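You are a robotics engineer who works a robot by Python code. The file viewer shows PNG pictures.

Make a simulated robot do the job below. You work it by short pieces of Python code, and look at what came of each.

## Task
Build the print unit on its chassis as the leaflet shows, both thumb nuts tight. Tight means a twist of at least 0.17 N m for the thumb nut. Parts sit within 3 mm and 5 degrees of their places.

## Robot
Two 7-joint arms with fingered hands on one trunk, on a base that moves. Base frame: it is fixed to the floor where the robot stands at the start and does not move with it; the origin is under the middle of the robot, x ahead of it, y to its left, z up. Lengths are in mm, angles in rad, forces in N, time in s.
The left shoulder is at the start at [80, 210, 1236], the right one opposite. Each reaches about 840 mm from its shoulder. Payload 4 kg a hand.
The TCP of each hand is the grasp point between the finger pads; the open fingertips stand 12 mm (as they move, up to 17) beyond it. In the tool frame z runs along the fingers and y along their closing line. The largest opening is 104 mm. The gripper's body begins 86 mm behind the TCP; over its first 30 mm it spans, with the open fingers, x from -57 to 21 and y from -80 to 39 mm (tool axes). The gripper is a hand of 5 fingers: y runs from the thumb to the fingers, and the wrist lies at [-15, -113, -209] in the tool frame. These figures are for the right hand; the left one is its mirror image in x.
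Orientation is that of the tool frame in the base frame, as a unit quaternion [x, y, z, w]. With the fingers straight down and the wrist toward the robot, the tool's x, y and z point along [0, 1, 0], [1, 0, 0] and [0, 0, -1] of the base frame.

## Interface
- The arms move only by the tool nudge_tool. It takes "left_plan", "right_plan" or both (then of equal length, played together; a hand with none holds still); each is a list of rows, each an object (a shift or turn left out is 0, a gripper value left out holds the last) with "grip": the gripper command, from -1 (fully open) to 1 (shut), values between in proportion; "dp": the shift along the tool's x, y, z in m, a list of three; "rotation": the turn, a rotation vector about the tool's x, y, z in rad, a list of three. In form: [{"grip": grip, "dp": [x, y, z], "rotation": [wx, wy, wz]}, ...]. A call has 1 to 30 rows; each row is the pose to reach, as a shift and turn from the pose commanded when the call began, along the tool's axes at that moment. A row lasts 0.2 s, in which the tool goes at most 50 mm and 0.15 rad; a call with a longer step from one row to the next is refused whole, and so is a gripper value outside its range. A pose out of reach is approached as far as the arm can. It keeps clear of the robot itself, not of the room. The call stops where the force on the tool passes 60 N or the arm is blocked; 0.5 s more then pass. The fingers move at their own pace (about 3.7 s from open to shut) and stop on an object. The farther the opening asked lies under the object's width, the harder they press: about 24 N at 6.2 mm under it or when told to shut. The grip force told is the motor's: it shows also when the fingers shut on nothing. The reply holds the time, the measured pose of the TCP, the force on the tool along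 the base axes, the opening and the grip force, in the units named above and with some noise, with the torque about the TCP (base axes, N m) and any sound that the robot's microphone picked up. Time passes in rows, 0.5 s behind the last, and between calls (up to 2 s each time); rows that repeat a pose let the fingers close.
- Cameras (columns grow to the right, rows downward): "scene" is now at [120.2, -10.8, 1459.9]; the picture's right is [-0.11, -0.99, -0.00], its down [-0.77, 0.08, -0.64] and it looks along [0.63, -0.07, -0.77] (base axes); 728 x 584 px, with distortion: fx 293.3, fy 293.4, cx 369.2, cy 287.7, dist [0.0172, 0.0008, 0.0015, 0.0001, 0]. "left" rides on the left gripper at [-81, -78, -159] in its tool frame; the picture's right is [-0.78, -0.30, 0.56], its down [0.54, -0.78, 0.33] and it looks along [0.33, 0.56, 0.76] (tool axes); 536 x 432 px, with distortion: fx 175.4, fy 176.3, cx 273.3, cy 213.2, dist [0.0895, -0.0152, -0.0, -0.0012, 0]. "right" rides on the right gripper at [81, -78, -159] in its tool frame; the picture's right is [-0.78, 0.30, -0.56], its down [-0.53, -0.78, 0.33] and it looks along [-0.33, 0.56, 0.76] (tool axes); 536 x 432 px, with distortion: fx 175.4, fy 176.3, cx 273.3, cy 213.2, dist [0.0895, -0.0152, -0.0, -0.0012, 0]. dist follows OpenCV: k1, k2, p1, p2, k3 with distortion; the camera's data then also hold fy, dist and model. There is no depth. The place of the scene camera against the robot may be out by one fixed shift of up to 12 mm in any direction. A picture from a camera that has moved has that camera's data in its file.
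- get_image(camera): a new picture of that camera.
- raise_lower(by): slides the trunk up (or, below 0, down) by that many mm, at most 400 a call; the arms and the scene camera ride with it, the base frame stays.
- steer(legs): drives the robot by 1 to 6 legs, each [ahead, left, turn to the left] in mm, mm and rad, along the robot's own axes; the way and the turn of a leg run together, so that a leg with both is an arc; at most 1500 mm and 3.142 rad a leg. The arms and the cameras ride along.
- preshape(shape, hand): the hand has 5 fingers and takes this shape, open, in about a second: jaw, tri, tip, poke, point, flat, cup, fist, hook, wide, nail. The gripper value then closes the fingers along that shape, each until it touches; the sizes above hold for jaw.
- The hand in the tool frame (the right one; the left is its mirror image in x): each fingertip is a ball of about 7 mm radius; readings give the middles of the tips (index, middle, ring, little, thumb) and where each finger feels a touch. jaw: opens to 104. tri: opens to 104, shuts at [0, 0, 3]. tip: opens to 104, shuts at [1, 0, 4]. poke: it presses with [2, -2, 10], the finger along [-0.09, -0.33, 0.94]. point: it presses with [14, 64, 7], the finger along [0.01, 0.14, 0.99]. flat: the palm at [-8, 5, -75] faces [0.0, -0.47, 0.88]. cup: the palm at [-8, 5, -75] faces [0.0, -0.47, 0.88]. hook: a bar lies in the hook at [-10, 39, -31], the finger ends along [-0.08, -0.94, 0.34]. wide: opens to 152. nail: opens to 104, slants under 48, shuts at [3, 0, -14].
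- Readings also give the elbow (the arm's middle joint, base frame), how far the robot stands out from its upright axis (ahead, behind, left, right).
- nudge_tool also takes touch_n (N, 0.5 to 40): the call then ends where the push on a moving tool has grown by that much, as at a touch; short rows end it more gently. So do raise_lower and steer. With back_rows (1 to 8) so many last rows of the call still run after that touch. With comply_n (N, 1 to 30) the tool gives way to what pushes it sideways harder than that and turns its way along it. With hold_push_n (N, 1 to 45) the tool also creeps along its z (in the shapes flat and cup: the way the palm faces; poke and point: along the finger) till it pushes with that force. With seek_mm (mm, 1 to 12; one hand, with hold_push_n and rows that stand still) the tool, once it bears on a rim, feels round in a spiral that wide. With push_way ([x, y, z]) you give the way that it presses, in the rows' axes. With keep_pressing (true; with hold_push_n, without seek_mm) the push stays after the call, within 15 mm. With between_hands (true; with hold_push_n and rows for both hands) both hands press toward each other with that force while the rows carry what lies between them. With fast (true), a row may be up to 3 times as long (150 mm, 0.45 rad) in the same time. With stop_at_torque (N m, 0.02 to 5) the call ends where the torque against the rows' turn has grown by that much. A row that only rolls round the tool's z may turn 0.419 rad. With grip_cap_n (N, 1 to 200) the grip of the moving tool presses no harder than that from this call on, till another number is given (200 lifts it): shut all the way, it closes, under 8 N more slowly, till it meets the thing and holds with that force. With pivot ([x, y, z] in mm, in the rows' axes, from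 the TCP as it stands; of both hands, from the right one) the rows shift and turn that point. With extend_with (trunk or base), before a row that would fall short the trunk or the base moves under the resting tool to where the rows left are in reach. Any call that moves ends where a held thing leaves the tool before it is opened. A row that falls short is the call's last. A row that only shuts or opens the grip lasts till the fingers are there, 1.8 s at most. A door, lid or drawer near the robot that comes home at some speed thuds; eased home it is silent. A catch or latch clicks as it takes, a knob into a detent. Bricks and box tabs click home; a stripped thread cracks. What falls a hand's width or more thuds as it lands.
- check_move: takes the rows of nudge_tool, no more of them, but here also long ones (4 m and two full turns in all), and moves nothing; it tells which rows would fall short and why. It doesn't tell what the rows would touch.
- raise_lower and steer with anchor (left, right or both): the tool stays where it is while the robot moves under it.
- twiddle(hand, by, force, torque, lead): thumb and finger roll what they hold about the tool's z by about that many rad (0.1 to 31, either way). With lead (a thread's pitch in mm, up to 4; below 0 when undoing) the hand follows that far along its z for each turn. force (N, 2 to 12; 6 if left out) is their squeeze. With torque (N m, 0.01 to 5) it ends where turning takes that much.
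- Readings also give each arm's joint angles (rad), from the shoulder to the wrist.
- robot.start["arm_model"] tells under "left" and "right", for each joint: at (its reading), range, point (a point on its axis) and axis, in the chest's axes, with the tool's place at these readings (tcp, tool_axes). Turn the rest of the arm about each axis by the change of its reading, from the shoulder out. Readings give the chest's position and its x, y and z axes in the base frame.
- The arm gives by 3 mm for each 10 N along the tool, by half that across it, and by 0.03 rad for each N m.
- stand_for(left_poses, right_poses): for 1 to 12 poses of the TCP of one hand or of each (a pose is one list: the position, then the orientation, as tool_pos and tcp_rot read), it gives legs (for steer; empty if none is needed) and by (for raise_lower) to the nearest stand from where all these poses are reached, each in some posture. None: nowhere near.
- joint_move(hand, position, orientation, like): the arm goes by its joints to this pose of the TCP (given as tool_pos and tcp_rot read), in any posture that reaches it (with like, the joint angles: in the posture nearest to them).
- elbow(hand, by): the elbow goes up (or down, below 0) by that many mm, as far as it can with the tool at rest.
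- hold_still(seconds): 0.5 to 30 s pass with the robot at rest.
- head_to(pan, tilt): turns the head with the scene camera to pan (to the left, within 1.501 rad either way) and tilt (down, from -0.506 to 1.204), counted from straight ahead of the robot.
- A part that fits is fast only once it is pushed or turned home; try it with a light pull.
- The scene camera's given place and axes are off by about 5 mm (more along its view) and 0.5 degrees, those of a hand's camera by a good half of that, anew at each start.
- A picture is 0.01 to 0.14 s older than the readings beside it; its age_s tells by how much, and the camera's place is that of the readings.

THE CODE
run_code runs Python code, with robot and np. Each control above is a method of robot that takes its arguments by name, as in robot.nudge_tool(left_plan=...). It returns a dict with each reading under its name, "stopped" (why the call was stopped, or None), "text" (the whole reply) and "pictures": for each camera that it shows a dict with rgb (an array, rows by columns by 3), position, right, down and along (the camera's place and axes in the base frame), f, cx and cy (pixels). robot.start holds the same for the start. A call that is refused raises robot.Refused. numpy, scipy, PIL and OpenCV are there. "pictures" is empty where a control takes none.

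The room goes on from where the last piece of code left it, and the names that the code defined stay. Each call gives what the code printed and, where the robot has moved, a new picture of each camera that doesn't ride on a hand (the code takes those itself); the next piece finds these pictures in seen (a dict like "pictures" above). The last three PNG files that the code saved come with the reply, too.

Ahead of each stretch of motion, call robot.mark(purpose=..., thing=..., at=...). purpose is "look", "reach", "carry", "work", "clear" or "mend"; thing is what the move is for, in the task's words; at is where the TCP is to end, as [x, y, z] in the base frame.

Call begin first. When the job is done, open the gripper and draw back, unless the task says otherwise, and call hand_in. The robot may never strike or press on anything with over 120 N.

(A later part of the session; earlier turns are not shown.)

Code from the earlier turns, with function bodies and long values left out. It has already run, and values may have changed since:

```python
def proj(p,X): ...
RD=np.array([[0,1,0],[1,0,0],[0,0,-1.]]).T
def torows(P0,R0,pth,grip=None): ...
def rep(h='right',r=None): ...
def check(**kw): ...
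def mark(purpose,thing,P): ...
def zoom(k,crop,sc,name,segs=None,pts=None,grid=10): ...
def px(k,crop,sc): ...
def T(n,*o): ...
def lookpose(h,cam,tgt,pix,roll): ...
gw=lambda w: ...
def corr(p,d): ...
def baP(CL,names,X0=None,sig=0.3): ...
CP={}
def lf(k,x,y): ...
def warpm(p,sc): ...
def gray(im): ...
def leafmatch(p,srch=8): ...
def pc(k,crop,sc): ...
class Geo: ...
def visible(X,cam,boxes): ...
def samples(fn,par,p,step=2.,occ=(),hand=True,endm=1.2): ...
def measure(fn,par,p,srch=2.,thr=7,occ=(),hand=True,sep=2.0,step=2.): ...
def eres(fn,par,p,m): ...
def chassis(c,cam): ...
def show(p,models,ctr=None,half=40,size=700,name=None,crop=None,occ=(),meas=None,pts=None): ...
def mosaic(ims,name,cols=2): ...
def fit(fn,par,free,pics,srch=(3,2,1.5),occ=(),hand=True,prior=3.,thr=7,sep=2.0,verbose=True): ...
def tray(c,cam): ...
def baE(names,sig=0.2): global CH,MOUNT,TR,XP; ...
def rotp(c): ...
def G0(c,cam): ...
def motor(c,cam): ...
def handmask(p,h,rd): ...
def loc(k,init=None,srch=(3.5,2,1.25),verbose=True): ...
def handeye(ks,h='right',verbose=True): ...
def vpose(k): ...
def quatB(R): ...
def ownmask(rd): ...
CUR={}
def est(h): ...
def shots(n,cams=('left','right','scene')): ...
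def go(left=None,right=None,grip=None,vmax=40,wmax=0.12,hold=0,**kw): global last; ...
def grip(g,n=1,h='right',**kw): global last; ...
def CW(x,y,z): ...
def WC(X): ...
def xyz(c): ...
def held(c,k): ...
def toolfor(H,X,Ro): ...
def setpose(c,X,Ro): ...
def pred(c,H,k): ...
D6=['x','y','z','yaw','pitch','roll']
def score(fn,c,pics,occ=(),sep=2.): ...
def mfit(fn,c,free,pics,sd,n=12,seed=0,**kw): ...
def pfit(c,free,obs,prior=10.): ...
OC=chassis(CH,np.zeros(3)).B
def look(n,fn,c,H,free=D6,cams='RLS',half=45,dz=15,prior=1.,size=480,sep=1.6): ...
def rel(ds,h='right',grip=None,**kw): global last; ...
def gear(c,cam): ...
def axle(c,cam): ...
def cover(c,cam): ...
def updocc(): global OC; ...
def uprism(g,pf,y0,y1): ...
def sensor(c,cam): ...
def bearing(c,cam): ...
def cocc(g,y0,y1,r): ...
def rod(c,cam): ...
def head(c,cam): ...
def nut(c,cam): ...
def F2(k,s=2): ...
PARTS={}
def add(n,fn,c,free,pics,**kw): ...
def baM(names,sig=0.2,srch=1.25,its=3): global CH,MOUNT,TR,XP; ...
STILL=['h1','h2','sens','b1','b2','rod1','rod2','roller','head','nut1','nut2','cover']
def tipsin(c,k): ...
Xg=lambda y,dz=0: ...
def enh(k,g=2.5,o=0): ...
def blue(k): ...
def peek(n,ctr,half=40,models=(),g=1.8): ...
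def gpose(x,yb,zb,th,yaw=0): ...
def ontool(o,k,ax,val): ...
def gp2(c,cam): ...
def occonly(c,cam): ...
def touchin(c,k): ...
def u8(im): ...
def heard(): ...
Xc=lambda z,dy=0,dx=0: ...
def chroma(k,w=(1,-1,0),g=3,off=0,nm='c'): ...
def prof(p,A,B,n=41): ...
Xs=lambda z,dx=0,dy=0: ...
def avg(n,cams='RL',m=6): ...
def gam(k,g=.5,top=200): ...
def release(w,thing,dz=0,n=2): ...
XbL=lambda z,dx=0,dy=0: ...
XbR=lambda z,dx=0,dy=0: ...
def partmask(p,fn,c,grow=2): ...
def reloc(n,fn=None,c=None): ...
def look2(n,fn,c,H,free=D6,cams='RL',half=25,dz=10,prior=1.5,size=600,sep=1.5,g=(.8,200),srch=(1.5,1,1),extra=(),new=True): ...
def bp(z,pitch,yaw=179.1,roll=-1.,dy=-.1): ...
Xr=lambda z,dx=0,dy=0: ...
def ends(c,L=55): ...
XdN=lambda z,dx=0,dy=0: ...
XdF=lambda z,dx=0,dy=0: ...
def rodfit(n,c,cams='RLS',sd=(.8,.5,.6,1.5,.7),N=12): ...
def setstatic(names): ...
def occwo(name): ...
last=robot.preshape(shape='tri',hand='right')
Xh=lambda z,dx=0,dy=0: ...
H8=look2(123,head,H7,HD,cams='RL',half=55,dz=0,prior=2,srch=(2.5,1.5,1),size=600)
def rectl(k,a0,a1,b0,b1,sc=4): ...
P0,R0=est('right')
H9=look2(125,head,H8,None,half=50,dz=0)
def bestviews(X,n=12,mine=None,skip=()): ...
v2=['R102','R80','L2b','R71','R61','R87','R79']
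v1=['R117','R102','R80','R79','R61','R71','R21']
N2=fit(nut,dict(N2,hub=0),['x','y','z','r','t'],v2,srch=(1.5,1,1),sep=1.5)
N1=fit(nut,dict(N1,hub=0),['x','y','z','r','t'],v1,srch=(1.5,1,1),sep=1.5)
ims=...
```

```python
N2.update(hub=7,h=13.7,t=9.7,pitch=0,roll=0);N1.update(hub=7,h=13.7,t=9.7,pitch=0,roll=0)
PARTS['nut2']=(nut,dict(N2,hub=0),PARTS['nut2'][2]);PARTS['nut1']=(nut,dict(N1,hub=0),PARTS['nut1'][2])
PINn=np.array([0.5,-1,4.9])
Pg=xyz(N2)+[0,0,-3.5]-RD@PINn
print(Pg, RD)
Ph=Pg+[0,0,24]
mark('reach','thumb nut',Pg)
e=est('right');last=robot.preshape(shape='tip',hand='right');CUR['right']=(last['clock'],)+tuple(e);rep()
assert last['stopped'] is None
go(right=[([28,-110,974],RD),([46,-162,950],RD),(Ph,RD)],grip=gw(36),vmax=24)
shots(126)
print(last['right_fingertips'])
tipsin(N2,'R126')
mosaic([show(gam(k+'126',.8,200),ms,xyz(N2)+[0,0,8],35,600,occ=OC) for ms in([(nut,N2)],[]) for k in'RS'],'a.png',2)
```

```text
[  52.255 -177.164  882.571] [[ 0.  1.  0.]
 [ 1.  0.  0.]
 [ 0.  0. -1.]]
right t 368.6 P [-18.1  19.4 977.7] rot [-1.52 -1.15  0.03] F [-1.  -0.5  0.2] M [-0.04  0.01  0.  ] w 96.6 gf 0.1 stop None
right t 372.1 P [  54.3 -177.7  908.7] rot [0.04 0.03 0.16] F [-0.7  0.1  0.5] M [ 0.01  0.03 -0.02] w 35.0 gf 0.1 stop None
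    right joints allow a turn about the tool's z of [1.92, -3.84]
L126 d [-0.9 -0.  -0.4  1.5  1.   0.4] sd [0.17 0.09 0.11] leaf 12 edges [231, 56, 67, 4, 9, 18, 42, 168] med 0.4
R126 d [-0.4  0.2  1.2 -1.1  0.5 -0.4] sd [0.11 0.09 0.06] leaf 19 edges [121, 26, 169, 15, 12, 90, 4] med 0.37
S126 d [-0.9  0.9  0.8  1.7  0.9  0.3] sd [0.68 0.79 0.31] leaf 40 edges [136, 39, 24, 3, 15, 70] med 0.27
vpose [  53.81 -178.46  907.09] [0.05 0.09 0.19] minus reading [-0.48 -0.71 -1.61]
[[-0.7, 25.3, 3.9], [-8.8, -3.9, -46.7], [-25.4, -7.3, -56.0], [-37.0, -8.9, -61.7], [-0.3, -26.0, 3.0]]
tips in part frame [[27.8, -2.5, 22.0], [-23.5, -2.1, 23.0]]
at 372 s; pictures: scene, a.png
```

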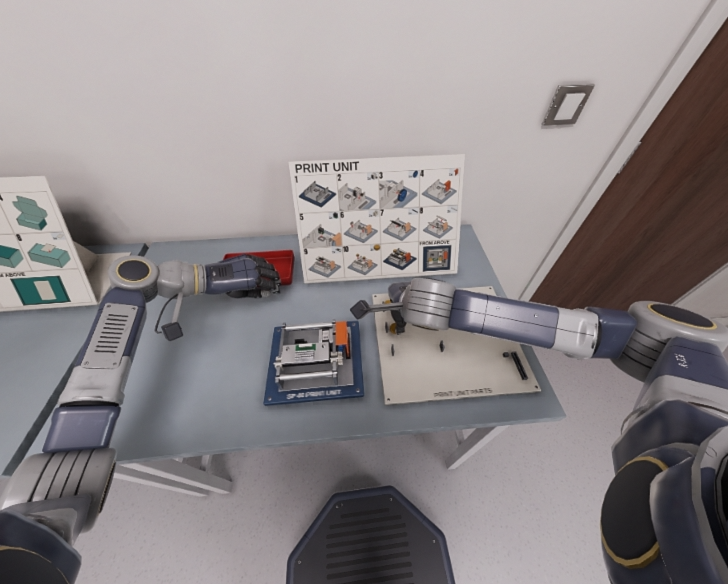

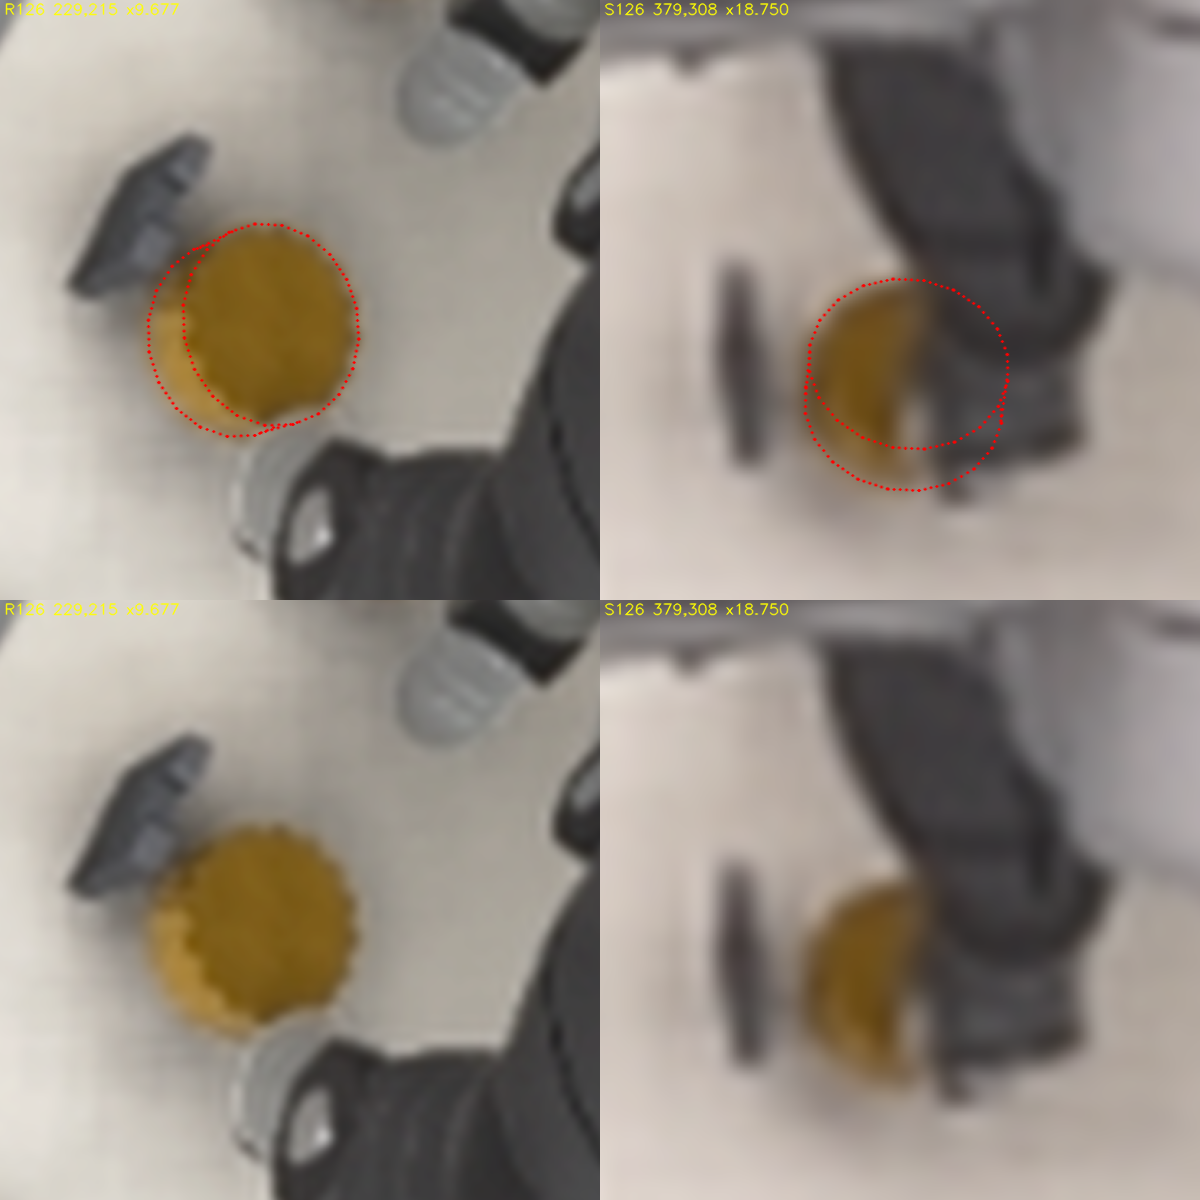

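```python
STILL.remove('nut2');setstatic(STILL)
PINn=np.array([0.,-.7,4.9]);Pg=xyz(N2)+[0,0,-3.6]-RD@PINn
go(right=[(Pg+[0,0,14],RD),(Pg,RD)],vmax=7,touch_n=4)
peek(127,xyz(N2)+[0,0,0],30,[(nut,N2)],1.3);tipsin(N2,'R127')
```

```text
right t 373.6 P [  51.8 -177.4  883.7] rot [-0.02 -0.15 -0.38] F [-0.4 -0.   0.4] M [-0.01  0.04  0.01] w 35.0 gf 0.1 stop None
    right joints allow a turn about the tool's z of [1.92, -0.873]
L127 d [-0.7  0.3 -0.3  1.6  0.7 -0. ] sd [0.17 0.09 0.11] leaf 12 edges [234, 49, 67, 2, 10, 16, 37, 167] med 0.41
R127 d [ 0.4 -0.  -0.1 -1.3  0.4 -0.2] sd [0.09 0.09 0.06] leaf 18 edges [94, 22, 134, 2, 6, 104, 4] med 0.41
S127 d [-0.8  0.9  0.9  1.6  0.7  0.3] sd [0.65 0.83 0.32] leaf 40 edges [134, 42, 24, 2, 11, 69] med 0.27
vpose [  51.47 -175.47  883.22] [ 0.04 -0.19 -0.39] minus reading [-0.33  1.92 -0.48]
touch []
tips [[79.0, -179.0, 879.4], [49.7, -187.2, 930.0], [46.5, -203.7, 939.4], [45.0, -215.3, 945.1], [27.7, -179.3, 880.1]] [[-0.7, 25.3, 3.9], [-8.8, -3.9, -46.7], [-25.4, -7.3, -56.0], [-37.0, -8.9, -61.7], [-0.3, -26.0, 3.0]]
tips in part frame [[25.5, 0.5, -1.8], [-25.8, 0.9, -1.0]]
at 374 s; pictures: scene, a.png
```

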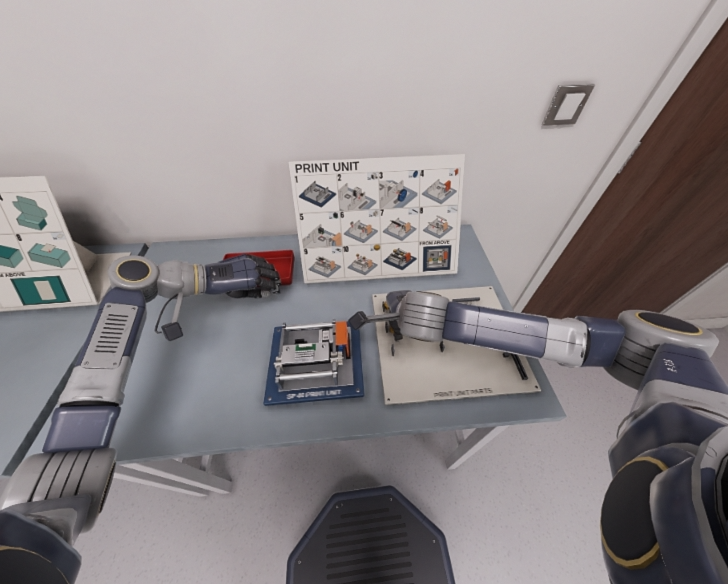

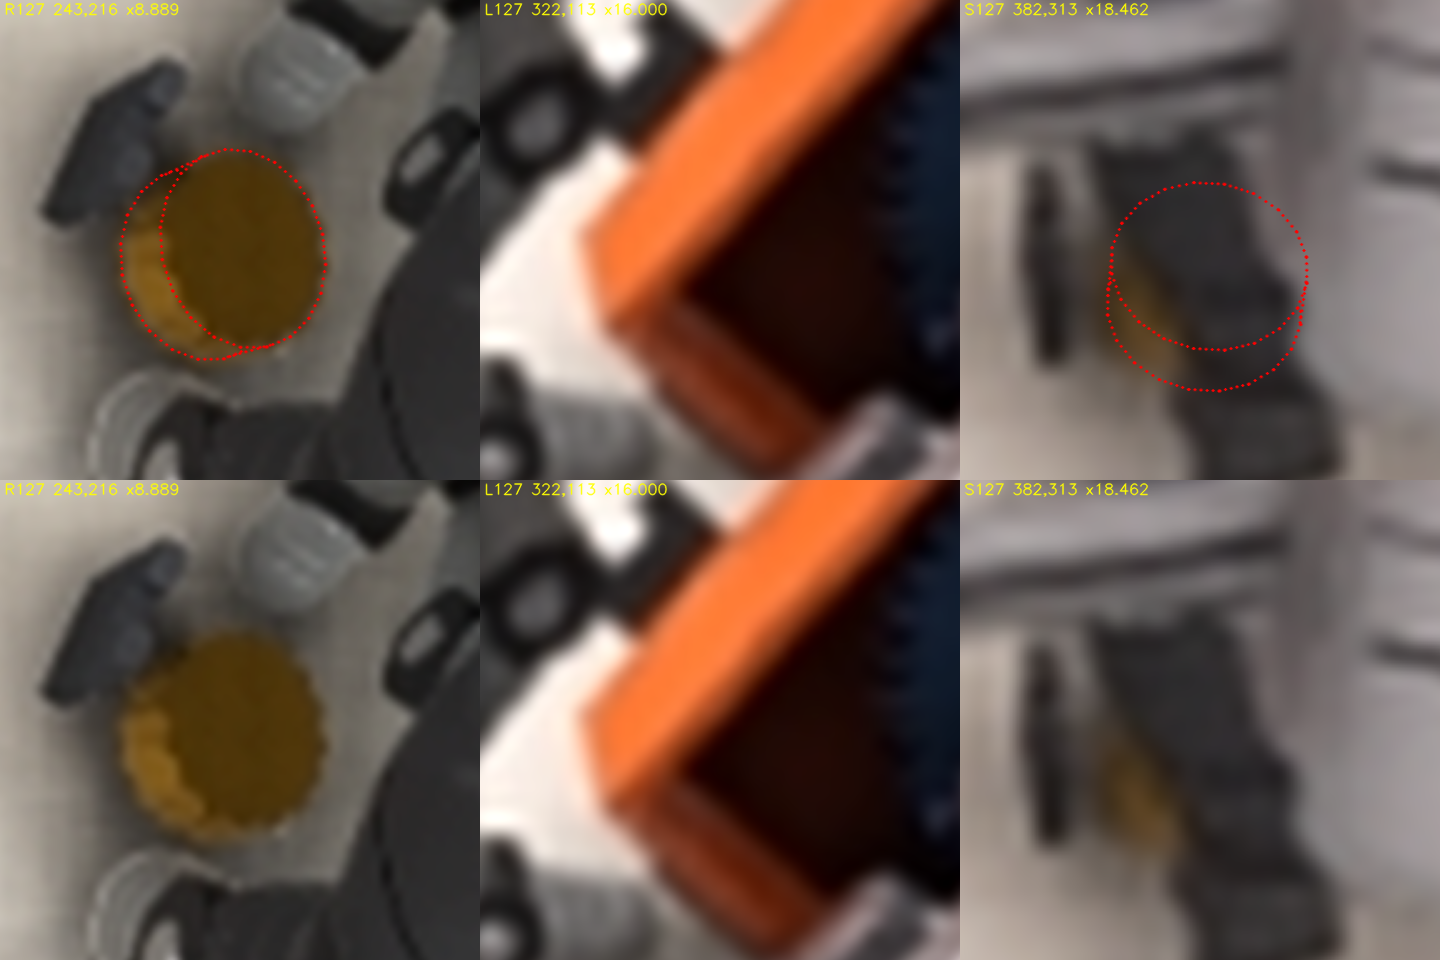

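```python
rel([[0.3,-.8,-1.2]]*2,grip=gw(30),grip_cap_n=8)
grip(1,2,grip_cap_n=8)
print(last.get('right_touch'))
N2a=look2(128,nut,N2,None,free=['x','y'],cams='RS',half=25,dz=0,g=(.7,160))
```

```text
right t 374.5 P [  53.6 -177.4  881.7] rot [-0.02 -0.22 -0.29] F [-0.2  0.  -0.8] M [-0.02  0.03  0.01] w 26.9 gf 0.0 stop None
    right joints allow a turn about the tool's z of [1.92, -0.873]
right t 375.8 P [  53.  -177.6  881.3] rot [-0.02 -0.22 -0.29] F [-0.  -0.5 -0.3] M [-0.03 -0.01 -0.02] w 21.5 gf 7.6 stop None
    right_mean force [0.08, 0.04, -0.07]
    right_touch [[2.7, 12.4, 3.3], None, None, None, [0.7, -12.1, 2.8]]
    right joints allow a turn about the tool's z of [1.92, -0.873]
[0.7, 16.2, 3.8] [-0.1, -18.3, 2.6]
[[2.7, 12.4, 3.3], None, None, None, [0.7, -12.1, 2.8]]
L128 d [-0.9  0.2 -0.4  1.6  0.8  0.1] sd [0.17 0.09 0.11] leaf 12 edges [235, 48, 67, 2, 10, 18, 32, 169] med 0.37
R128 d [ 0.3 -1.  -0.2  0.9  0.8 -1.4] sd [0.1  0.09 0.06] leaf 17 edges [102, 22, 121, 6, 105] med 0.51
S128 d [-1.1  0.9  0.8  1.7  0.9  0.3] sd [0.69 0.84 0.33] leaf 40 edges [135, 42, 24, 2, 11, 70] med 0.28
vpose [  51.79 -177.06  880.47] [ 0.02 -0.22 -0.35] minus reading [-1.16  0.55 -0.83]
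R128 d [ 0.3 -1.  -0.2  1.   0.6 -1.2] sd [0.09 0.09 0.06] leaf 17 edges [101, 21, 118, 1, 20, 105] med 0.49
vpose [  51.79 -177.04  880.43] [ 0.02 -0.23 -0.34]
pred {'x': 51.26, 'y': -176.66, 'z': 881.17, 'yaw': 0.0, 'pitch': 0.0, 'roll': 0.0}
x=52.00(0.27) y=-177.33(0.21)
[('R128', 20, 0.14), ('S128', 13, 0.29)]
in chassis frame [  54.21 -180.49  881.17]
touch in part frame [[12.2, 3.0, -4.0], [-12.3, 1.0, -3.6]]
at 376 s; pictures: scene, a.png
```

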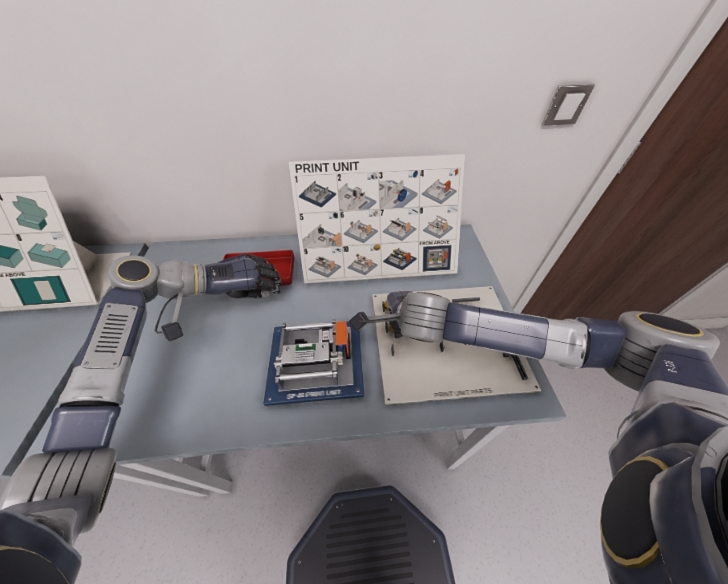

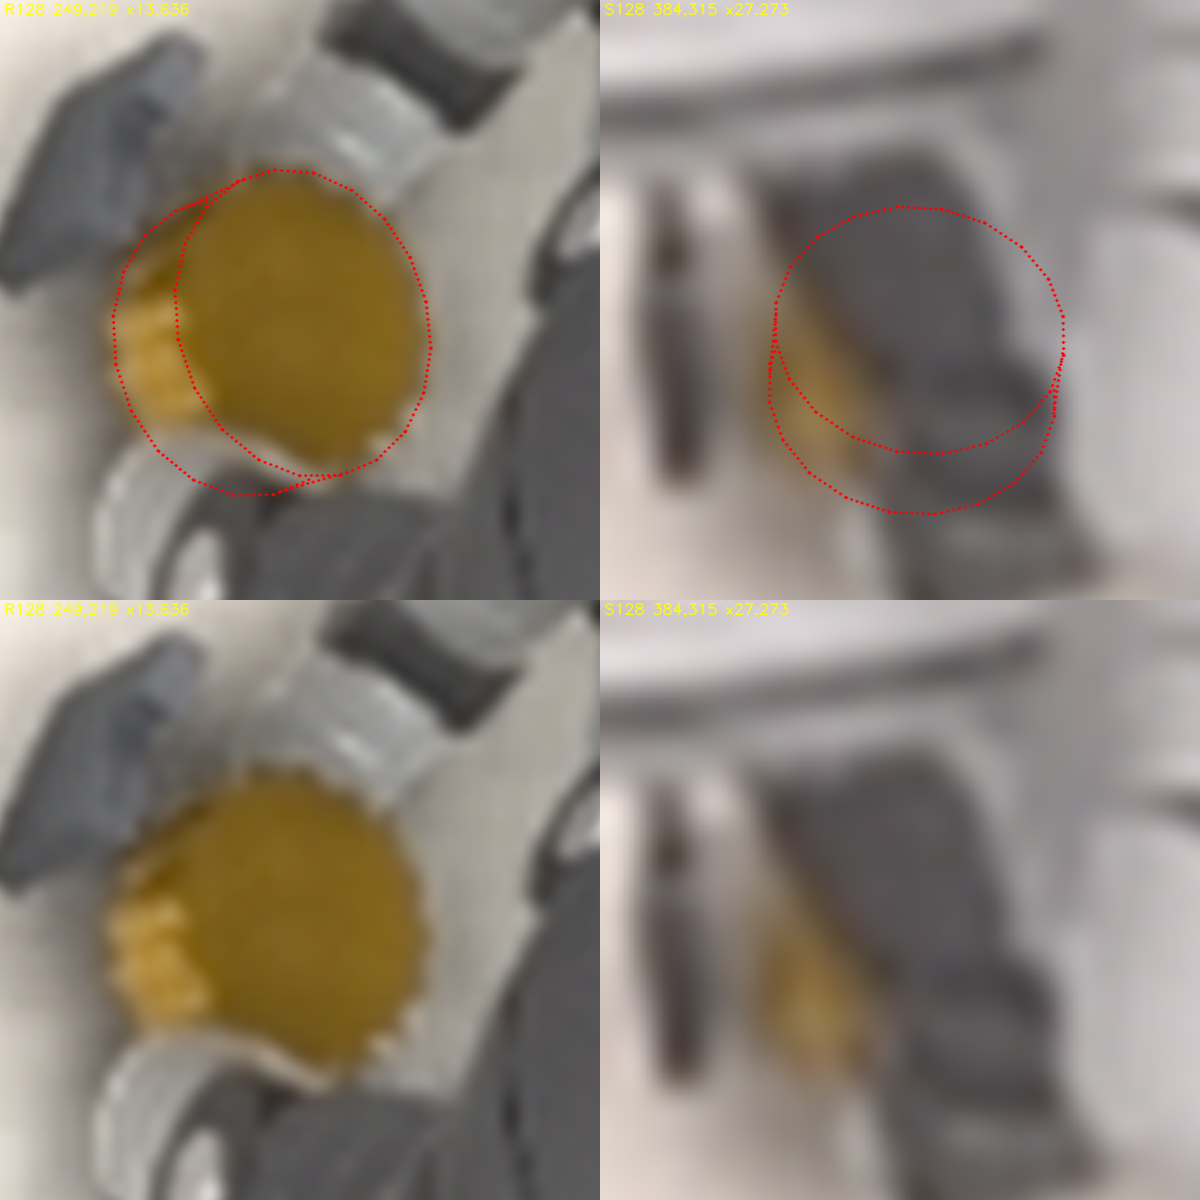

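```python
HN=held(N2a,'R128');print(HN[0])
SL=xyz(H9)+rotp(H9)@[0,36,0];SR=xyz(H9)+rotp(H9)@[0,-36,0];print(SL,SR,CW(-7.34,49.9,0),CW(-7.34,-22,0))
P0,R0=est('right');Pt=CW(-7.5,50.4,959)-RD@HN[0]
mark('carry','thumb nut',Pt-[0,0,9])
rel([[0,0,3],[0,0,9],[0,0,17],[0,0,25]])
print(last.get('right_touch'))
assert last['stopped'] is None and last['right_width']>18
go(right=[([46,-160,950],RD),([28,-110,972],RD),([-4,30,972],RD),(Pt,RD)],vmax=24)
print(last.get('right_touch'))
N2b=look2(129,nut,N2a,HN,free=['x','y','z','pitch','roll'],half=24,dz=-12,g=(.7,200))
```

```text
[-0.292  0.214 -0.741]
[ -7.32   55.023 929.923] [ -8.062 -16.973 930.043] [-6.741 53.788  0.   ] [ -7.616 -18.107   0.   ]
right t 377.1 P [  51.9 -177.6  906.3] rot [-0.02 -0.22 -0.29] F [-0.2  1.   0.1] M [ 0.04 -0.    0.02] w 21.6 gf 8.0 stop None
    right_touch [[2.2, 11.7, 4.0], None, None, None, [-0.4, -12.5, 3.1]]
    right joints allow a turn about the tool's z of [1.92, -3.84]
[[2.2, 11.7, 4.0], None, None, None, [-0.4, -12.5, 3.1]]
right t 380.4 P [ -7.   54.9 960.5] rot [-0.02  0.12  0.22] F [-0.5  0.4 -0.5] M [-0.02 -0.01 -0.01] w 19.5 gf 7.7 stop None
    right_touch [[1.2, 12.2, 5.0], None, None, None, [0.1, -11.9, 2.5]]
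    right joints allow a turn about the tool's z of [1.92, -3.491]
[[1.2, 12.2, 5.0], None, None, None, [0.1, -11.9, 2.5]]
L129 d [-0.3 -1.4  0.2  0.2  0.9  1.6] sd [0.18 0.13 0.12] leaf 12 edges [194, 39, 60, 6, 19, 31, 111] med 0.37
R129 d [-0.5 -0.6 -0.  -0.1  0.8  0.3] sd [0.19 0.24 0.16] leaf 28 edges [143, 25, 3, 5] med 0.24
S129 d [-0.4 -0.5  0.8 -0.1  0.2  0.4] sd [0.64 0.83 0.34] leaf 40 edges [44, 20] med 0.21
vpose [ -7.45  56.44 959.27] [-0.02  0.15  0.2 ] minus reading [-0.47  1.5  -1.23]
R129 d [-0.5 -0.6  0.  -0.1  0.9  0.2] sd [0.19 0.25 0.16] leaf 28 edges [147, 25, 2, 4] med 0.22
vpose [ -7.43  56.41 959.25] [-0.02  0.15  0.19]
pred {'x': -7.21, 'y': 56.12, 'z': 959.99, 'yaw': -0.04, 'pitch': 0.38, 'roll': 0.53}
x=-7.38(0.11) y=56.37(0.27) z=960.13(0.16) pitch=-0.96(0.72) roll=0.64(0.54)
[('R129', 18, 0.26), ('L129', 42, 0.14)]
in chassis frame [ -8.01  52.47 960.13]
touch in part frame [[12.0, 1.2, -6.1], [-12.0, 0.1, -3.1]]
at 380 s; pictures: scene, a.png
```

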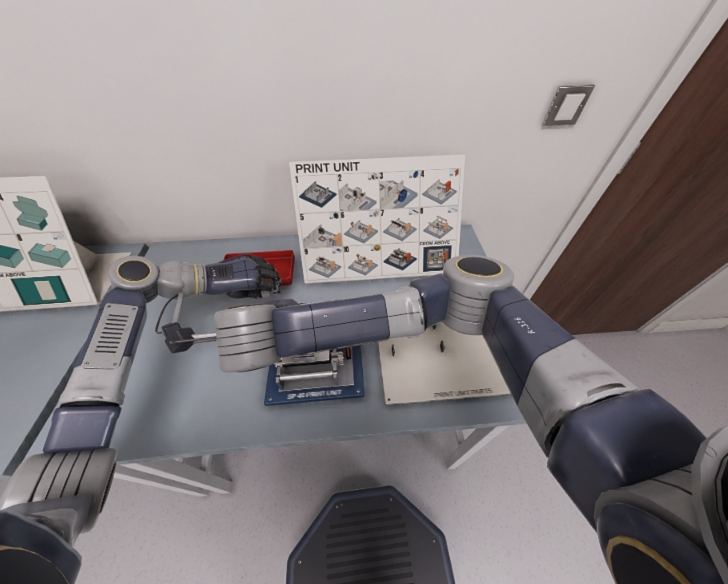

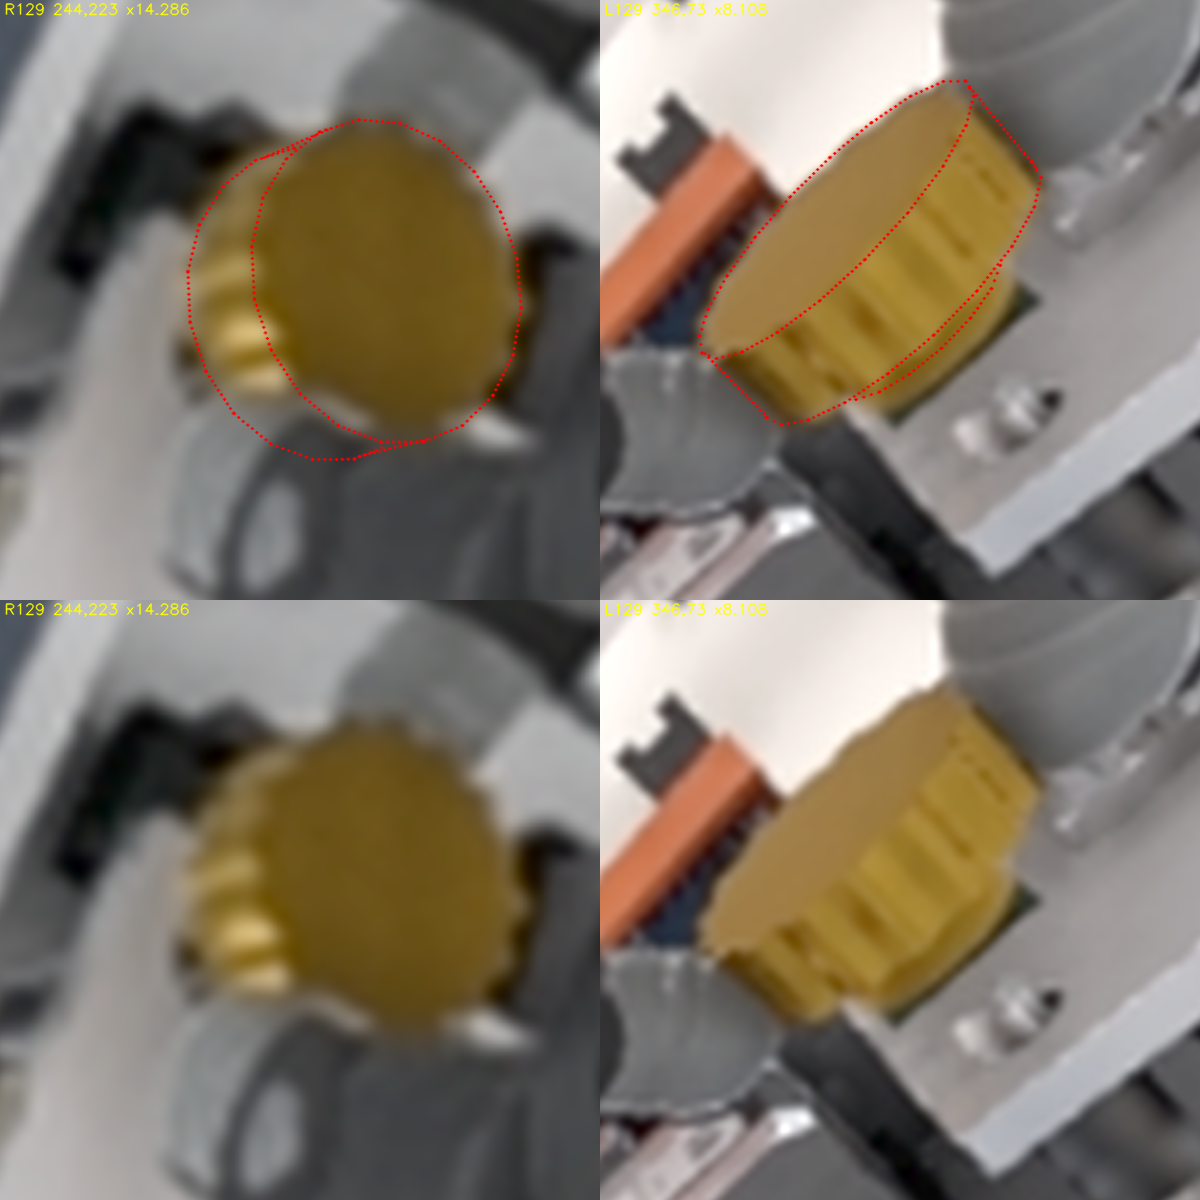

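```python
N2b=fit(nut,dict(N2b,h=16,hub=7),['x','y','z','pitch','roll','hub','h','t'],[gam('R129',.7),gam('L129',.7)],srch=(1.5,1,1),sep=1.2,prior=1.)
def stud(c,cam):
    g=G0(c,cam);g.circ((0,0,0),2,c['r'],12);g.cyl((0,0,0),(0,0,-c['t']),c['r']);return g
sA=dict(x=-6.74,y=53.79,z=935.5,yaw=0,r=3,t=5.5);sB=dict(sA,x=-7.32,y=55.02)
ks=['R125','L125','R124','L129']
ims=[]
for s in(sA,sB,None): ims+=[show(gam(k,1,230),[(stud,s)] if s else [],[-7,54,933],9,380) for k in ks]
mosaic(ims,'a.png',4)
bv=bestviews(np.array([-7,54,933.]),300);sel=[]
for b in bv:
    if all(abs(b[2]-s[2])+abs(b[3]-s[3])>9 for s in sel): sel.append(b)
print(sel)
mosaic([show(gam(b[1],1,230),[(stud,dict(sA,t=12))],[-7,54,930],10,300) for b in sel[:20]],'b.png',5)
```

```text
x=-7.35(0.10) y=56.42(0.22) z=960.19(0.15) pitch=-1.00(0.51) roll=0.79(0.55) hub=6.63(0.15) h=16.27(0.22) t=9.82(0.21)
[('R129', 19, 0.26), ('L129', 52, 0.15)]
[(13.4, 'R64', 24, 54), (12.8, 'R14', 34, -66), (12.5, 'L4', 28, -88), (8.6, 'R9', 53, -62), (8.4, 'R108', 27, -14), (8.1, 'R49', 33, 69), (7.2, 'R5', 13, 83), (7.2, 'R115', 66, -63), (6.9, 'R94', 50, -21), (6.6, 'R28', 43, 69), (6.5, 'R4', 25, 95), (6.4, 'R8', 10, 75), (5.9, 'R61', 38, 74), (5.6, 'R124', 56, -27), (4.2, 'L2b', 68, -53), (3.0, 'S0', 41, 38), (2.7, 'S99', 58, 24), (2.0, 'L0', 58, 48), (1.2, 'L1', 79, 118)]
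at 380 s; pictures: a.png, b.png
```

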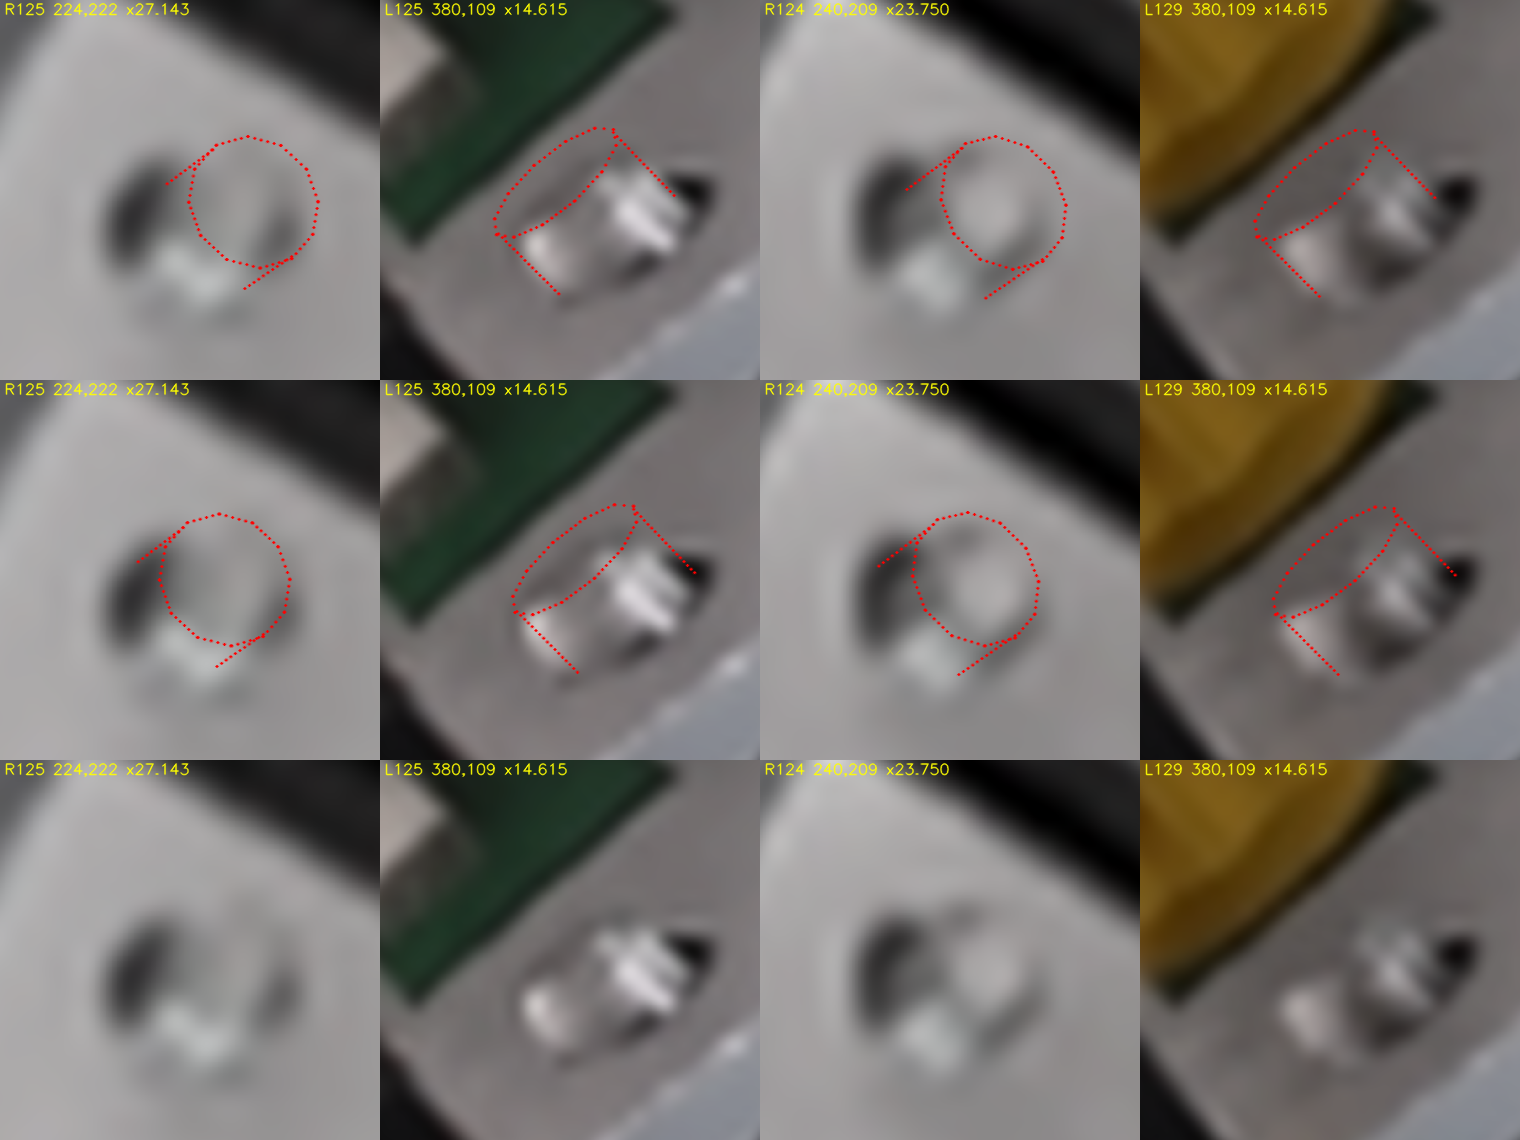

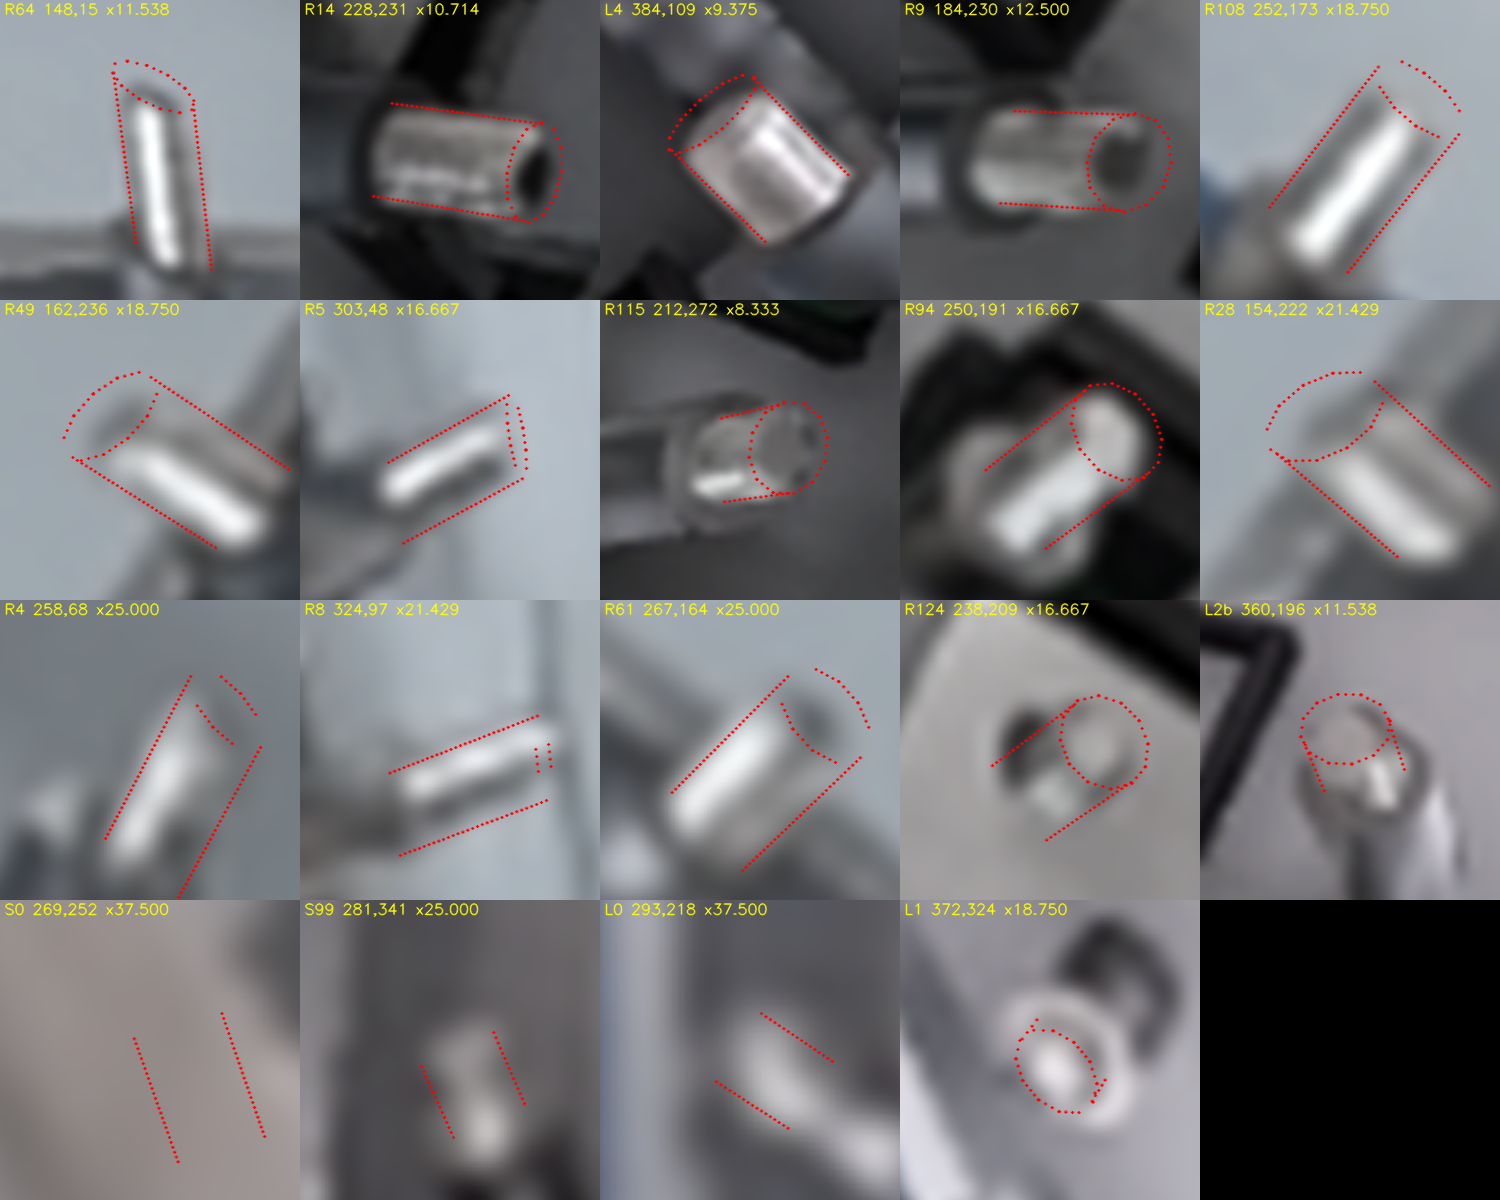

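```python
SL=np.array([-6.85,54.1,934.7]);SR=np.array([-7.7,-17.8,934.7])
N2b.update(h=16.3,hub=6.6,t=9.8)
bot=lambda c:xyz(c)+rotp(c)@[0,0,-c['h']]
HN=held(N2b,'R129');d=SL+[0,0,2.5]-bot(N2b);print(d)
rel([d*.35,d*.75,d],touch_n=3)
N2c=look2(130,nut,N2b,HN,free=['x','y','z','pitch','roll'],half=20,dz=-10,g=(.7,200),prior=1.,sep=1.2);print(bot(N2c)-SL)
```

```text
[ 0.219 -2.542 -6.696]
right t 381.4 P [ -7.9  51.1 951.6] rot [-0.02  0.12  0.22] F [-0.3  0.3 -1. ] M [-0.02 -0.02  0.02] w 19.5 gf 7.9 stop None
    right_touch [[0.7, 11.8, 3.5], None, None, None, [-0.2, -11.4, 2.5]]
    right joints allow a turn about the tool's z of [1.92, -3.491]
L130 d [ 0.  -1.2  0.1  0.4  0.5  1.1] sd [0.17 0.14 0.12] leaf 12 edges [197, 33, 49, 3, 17, 27, 112] med 0.37
R130 d [ 0.8 -0.7  0.9  0.1  0.4 -0.1] sd [0.18 0.23 0.16] leaf 29 edges [148, 24, 2, 4] med 0.27
S130 d [-0.6 -0.6  0.8 -0.1  0.5  0.5] sd [0.7  0.84 0.34] leaf 40 edges [38, 19] med 0.2
vpose [ -7.96  53.04 952.8 ] [0.03 0.1  0.19] minus reading [-0.08  1.96  1.2 ]
R130 d [ 0.8 -0.8  0.9 -0.1  0.4 -0.1] sd [0.18 0.23 0.16] leaf 28 edges [148, 24, 1, 2] med 0.24
vpose [ -7.89  53.03 952.83] [0.02 0.11 0.18]
pred {'x': -7.82, 'y': 53.04, 'z': 953.77, 'yaw': -0.0, 'pitch': -1.03, 'roll': 0.78}
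x=-7.32(0.15) y=52.73(0.27) z=953.97(0.18) pitch=-0.90(0.59) roll=0.33(0.62)
[('R130', 19, 0.3), ('L130', 49, 0.27)]
in chassis frame [ -7.9   48.83 953.97]
touch in part frame [[11.1, 1.0, -4.8], [-12.0, 0.1, -3.4]]
[-0.21  -1.276  2.968]
at 381 s; pictures: scene, a.png
```

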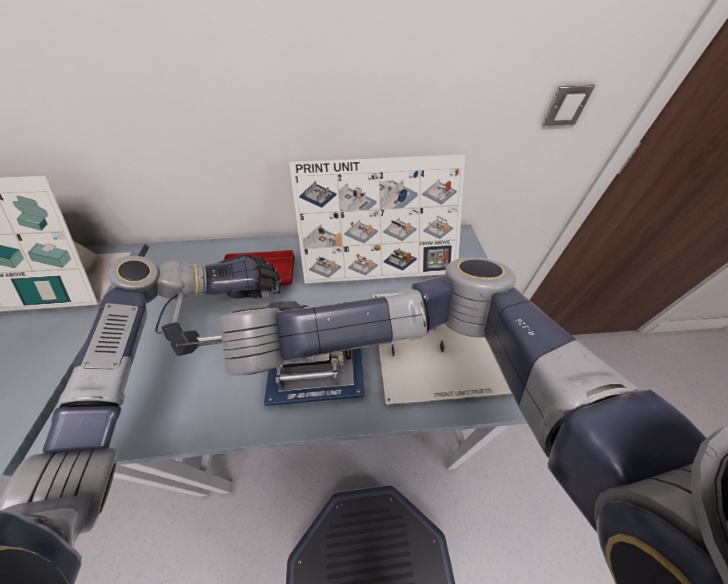

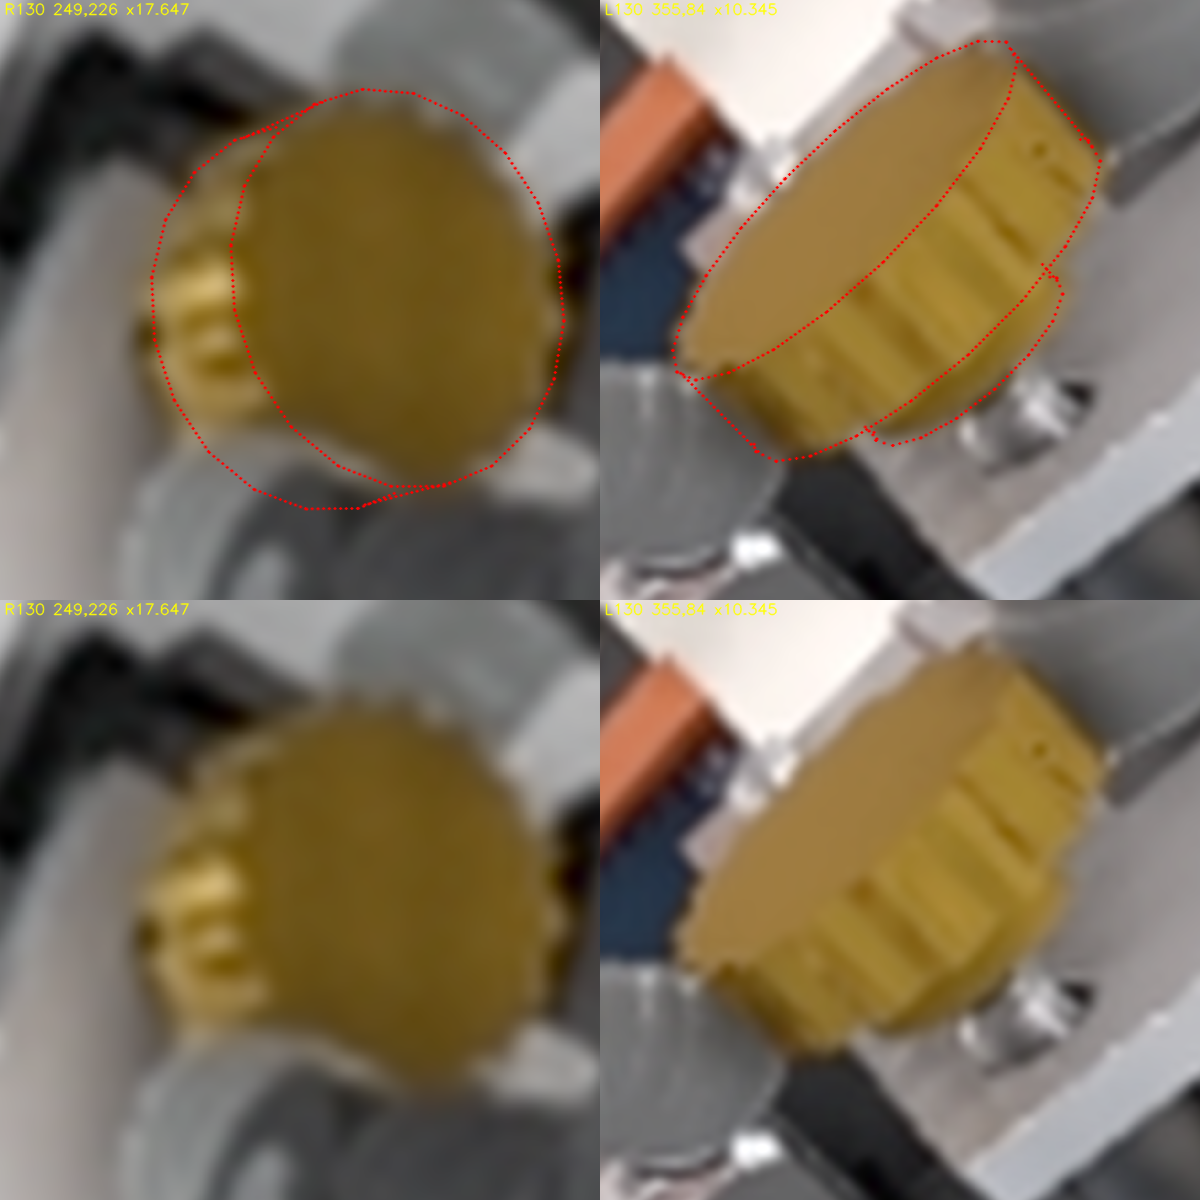

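```python
HN=held(N2c,'R130');d=np.array([.3,1.1,0])
rel([d*.6+[0,0,-.6],d+[0,0,-1.3]]+[d+[0,0,-1.3-.7*i] for i in range(1,10)],touch_n=3);heard()
N2d=look2(131,nut,N2c,HN,free=['x','y','z','pitch','roll'],half=20,dz=-10,g=(.7,200),prior=1.,sep=1.2);print(bot(N2d)-SL)
```

```text
right t 383.7 P [ -7.2  52.9 950.6] rot [-0.02  0.12  0.22] F [ 0.  -0.6  0.4] M [-0.01 -0.01  0.  ] w 19.6 gf 7.6 stop stopped in row 9 (right hand): the force on the tool changed by as much as was asked; the commanded pose now lies on the row's line, as far along as the tool got
    right_touch [[1.1, 11.3, 3.5], None, None, None, [0.1, -11.6, 3.0]]
    right joints allow a turn about the tool's z of [1.92, -3.491]
    stopped in row 9 (right hand) the force on the tool changed by as much as was asked; the commanded pose now lies on the row's line, as far along as the tool got
sound: []
L131 d [-0.1 -1.2  0.2  0.3  0.7  1. ] sd [0.18 0.14 0.12] leaf 12 edges [193, 29, 39, 2, 18, 27, 104] med 0.38
R131 d [-1.3 -0.1 -0.1 -0.2  2.7 -0.3] sd [0.18 0.24 0.17] leaf 28 edges [150, 23, 1, 9] med 0.28
S131 d [-0.6 -0.5  0.9 -0.1  0.4  0.4] sd [0.69 0.83 0.34] leaf 40 edges [36, 19] med 0.19
vpose [ -7.23  54.21 948.77] [0.   0.15 0.19] minus reading [-0.04  1.28 -1.83]
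R131 d [-1.3 -0.1 -0.1 -0.3  2.6 -0.3] sd [0.18 0.23 0.17] leaf 28 edges [153, 23, 10] med 0.28
vpose [ -7.22  54.2  948.79] [0.   0.15 0.19]
pred {'x': -6.64, 'y': 53.9, 'z': 949.92, 'yaw': -0.02, 'pitch': -0.86, 'roll': 0.34}
x=-6.53(0.12) y=53.66(0.28) z=949.65(0.21) pitch=-0.72(0.51) roll=-0.10(0.66)
[('R131', 20, 0.16), ('L131', 51, 0.3)]
in chassis frame [ -7.12  49.78 949.65]
touch in part frame [[10.5, 1.7, -4.5], [-12.3, 0.7, -3.7]]
[ 0.529 -0.465 -1.35 ]
at 384 s; pictures: scene, a.png
```

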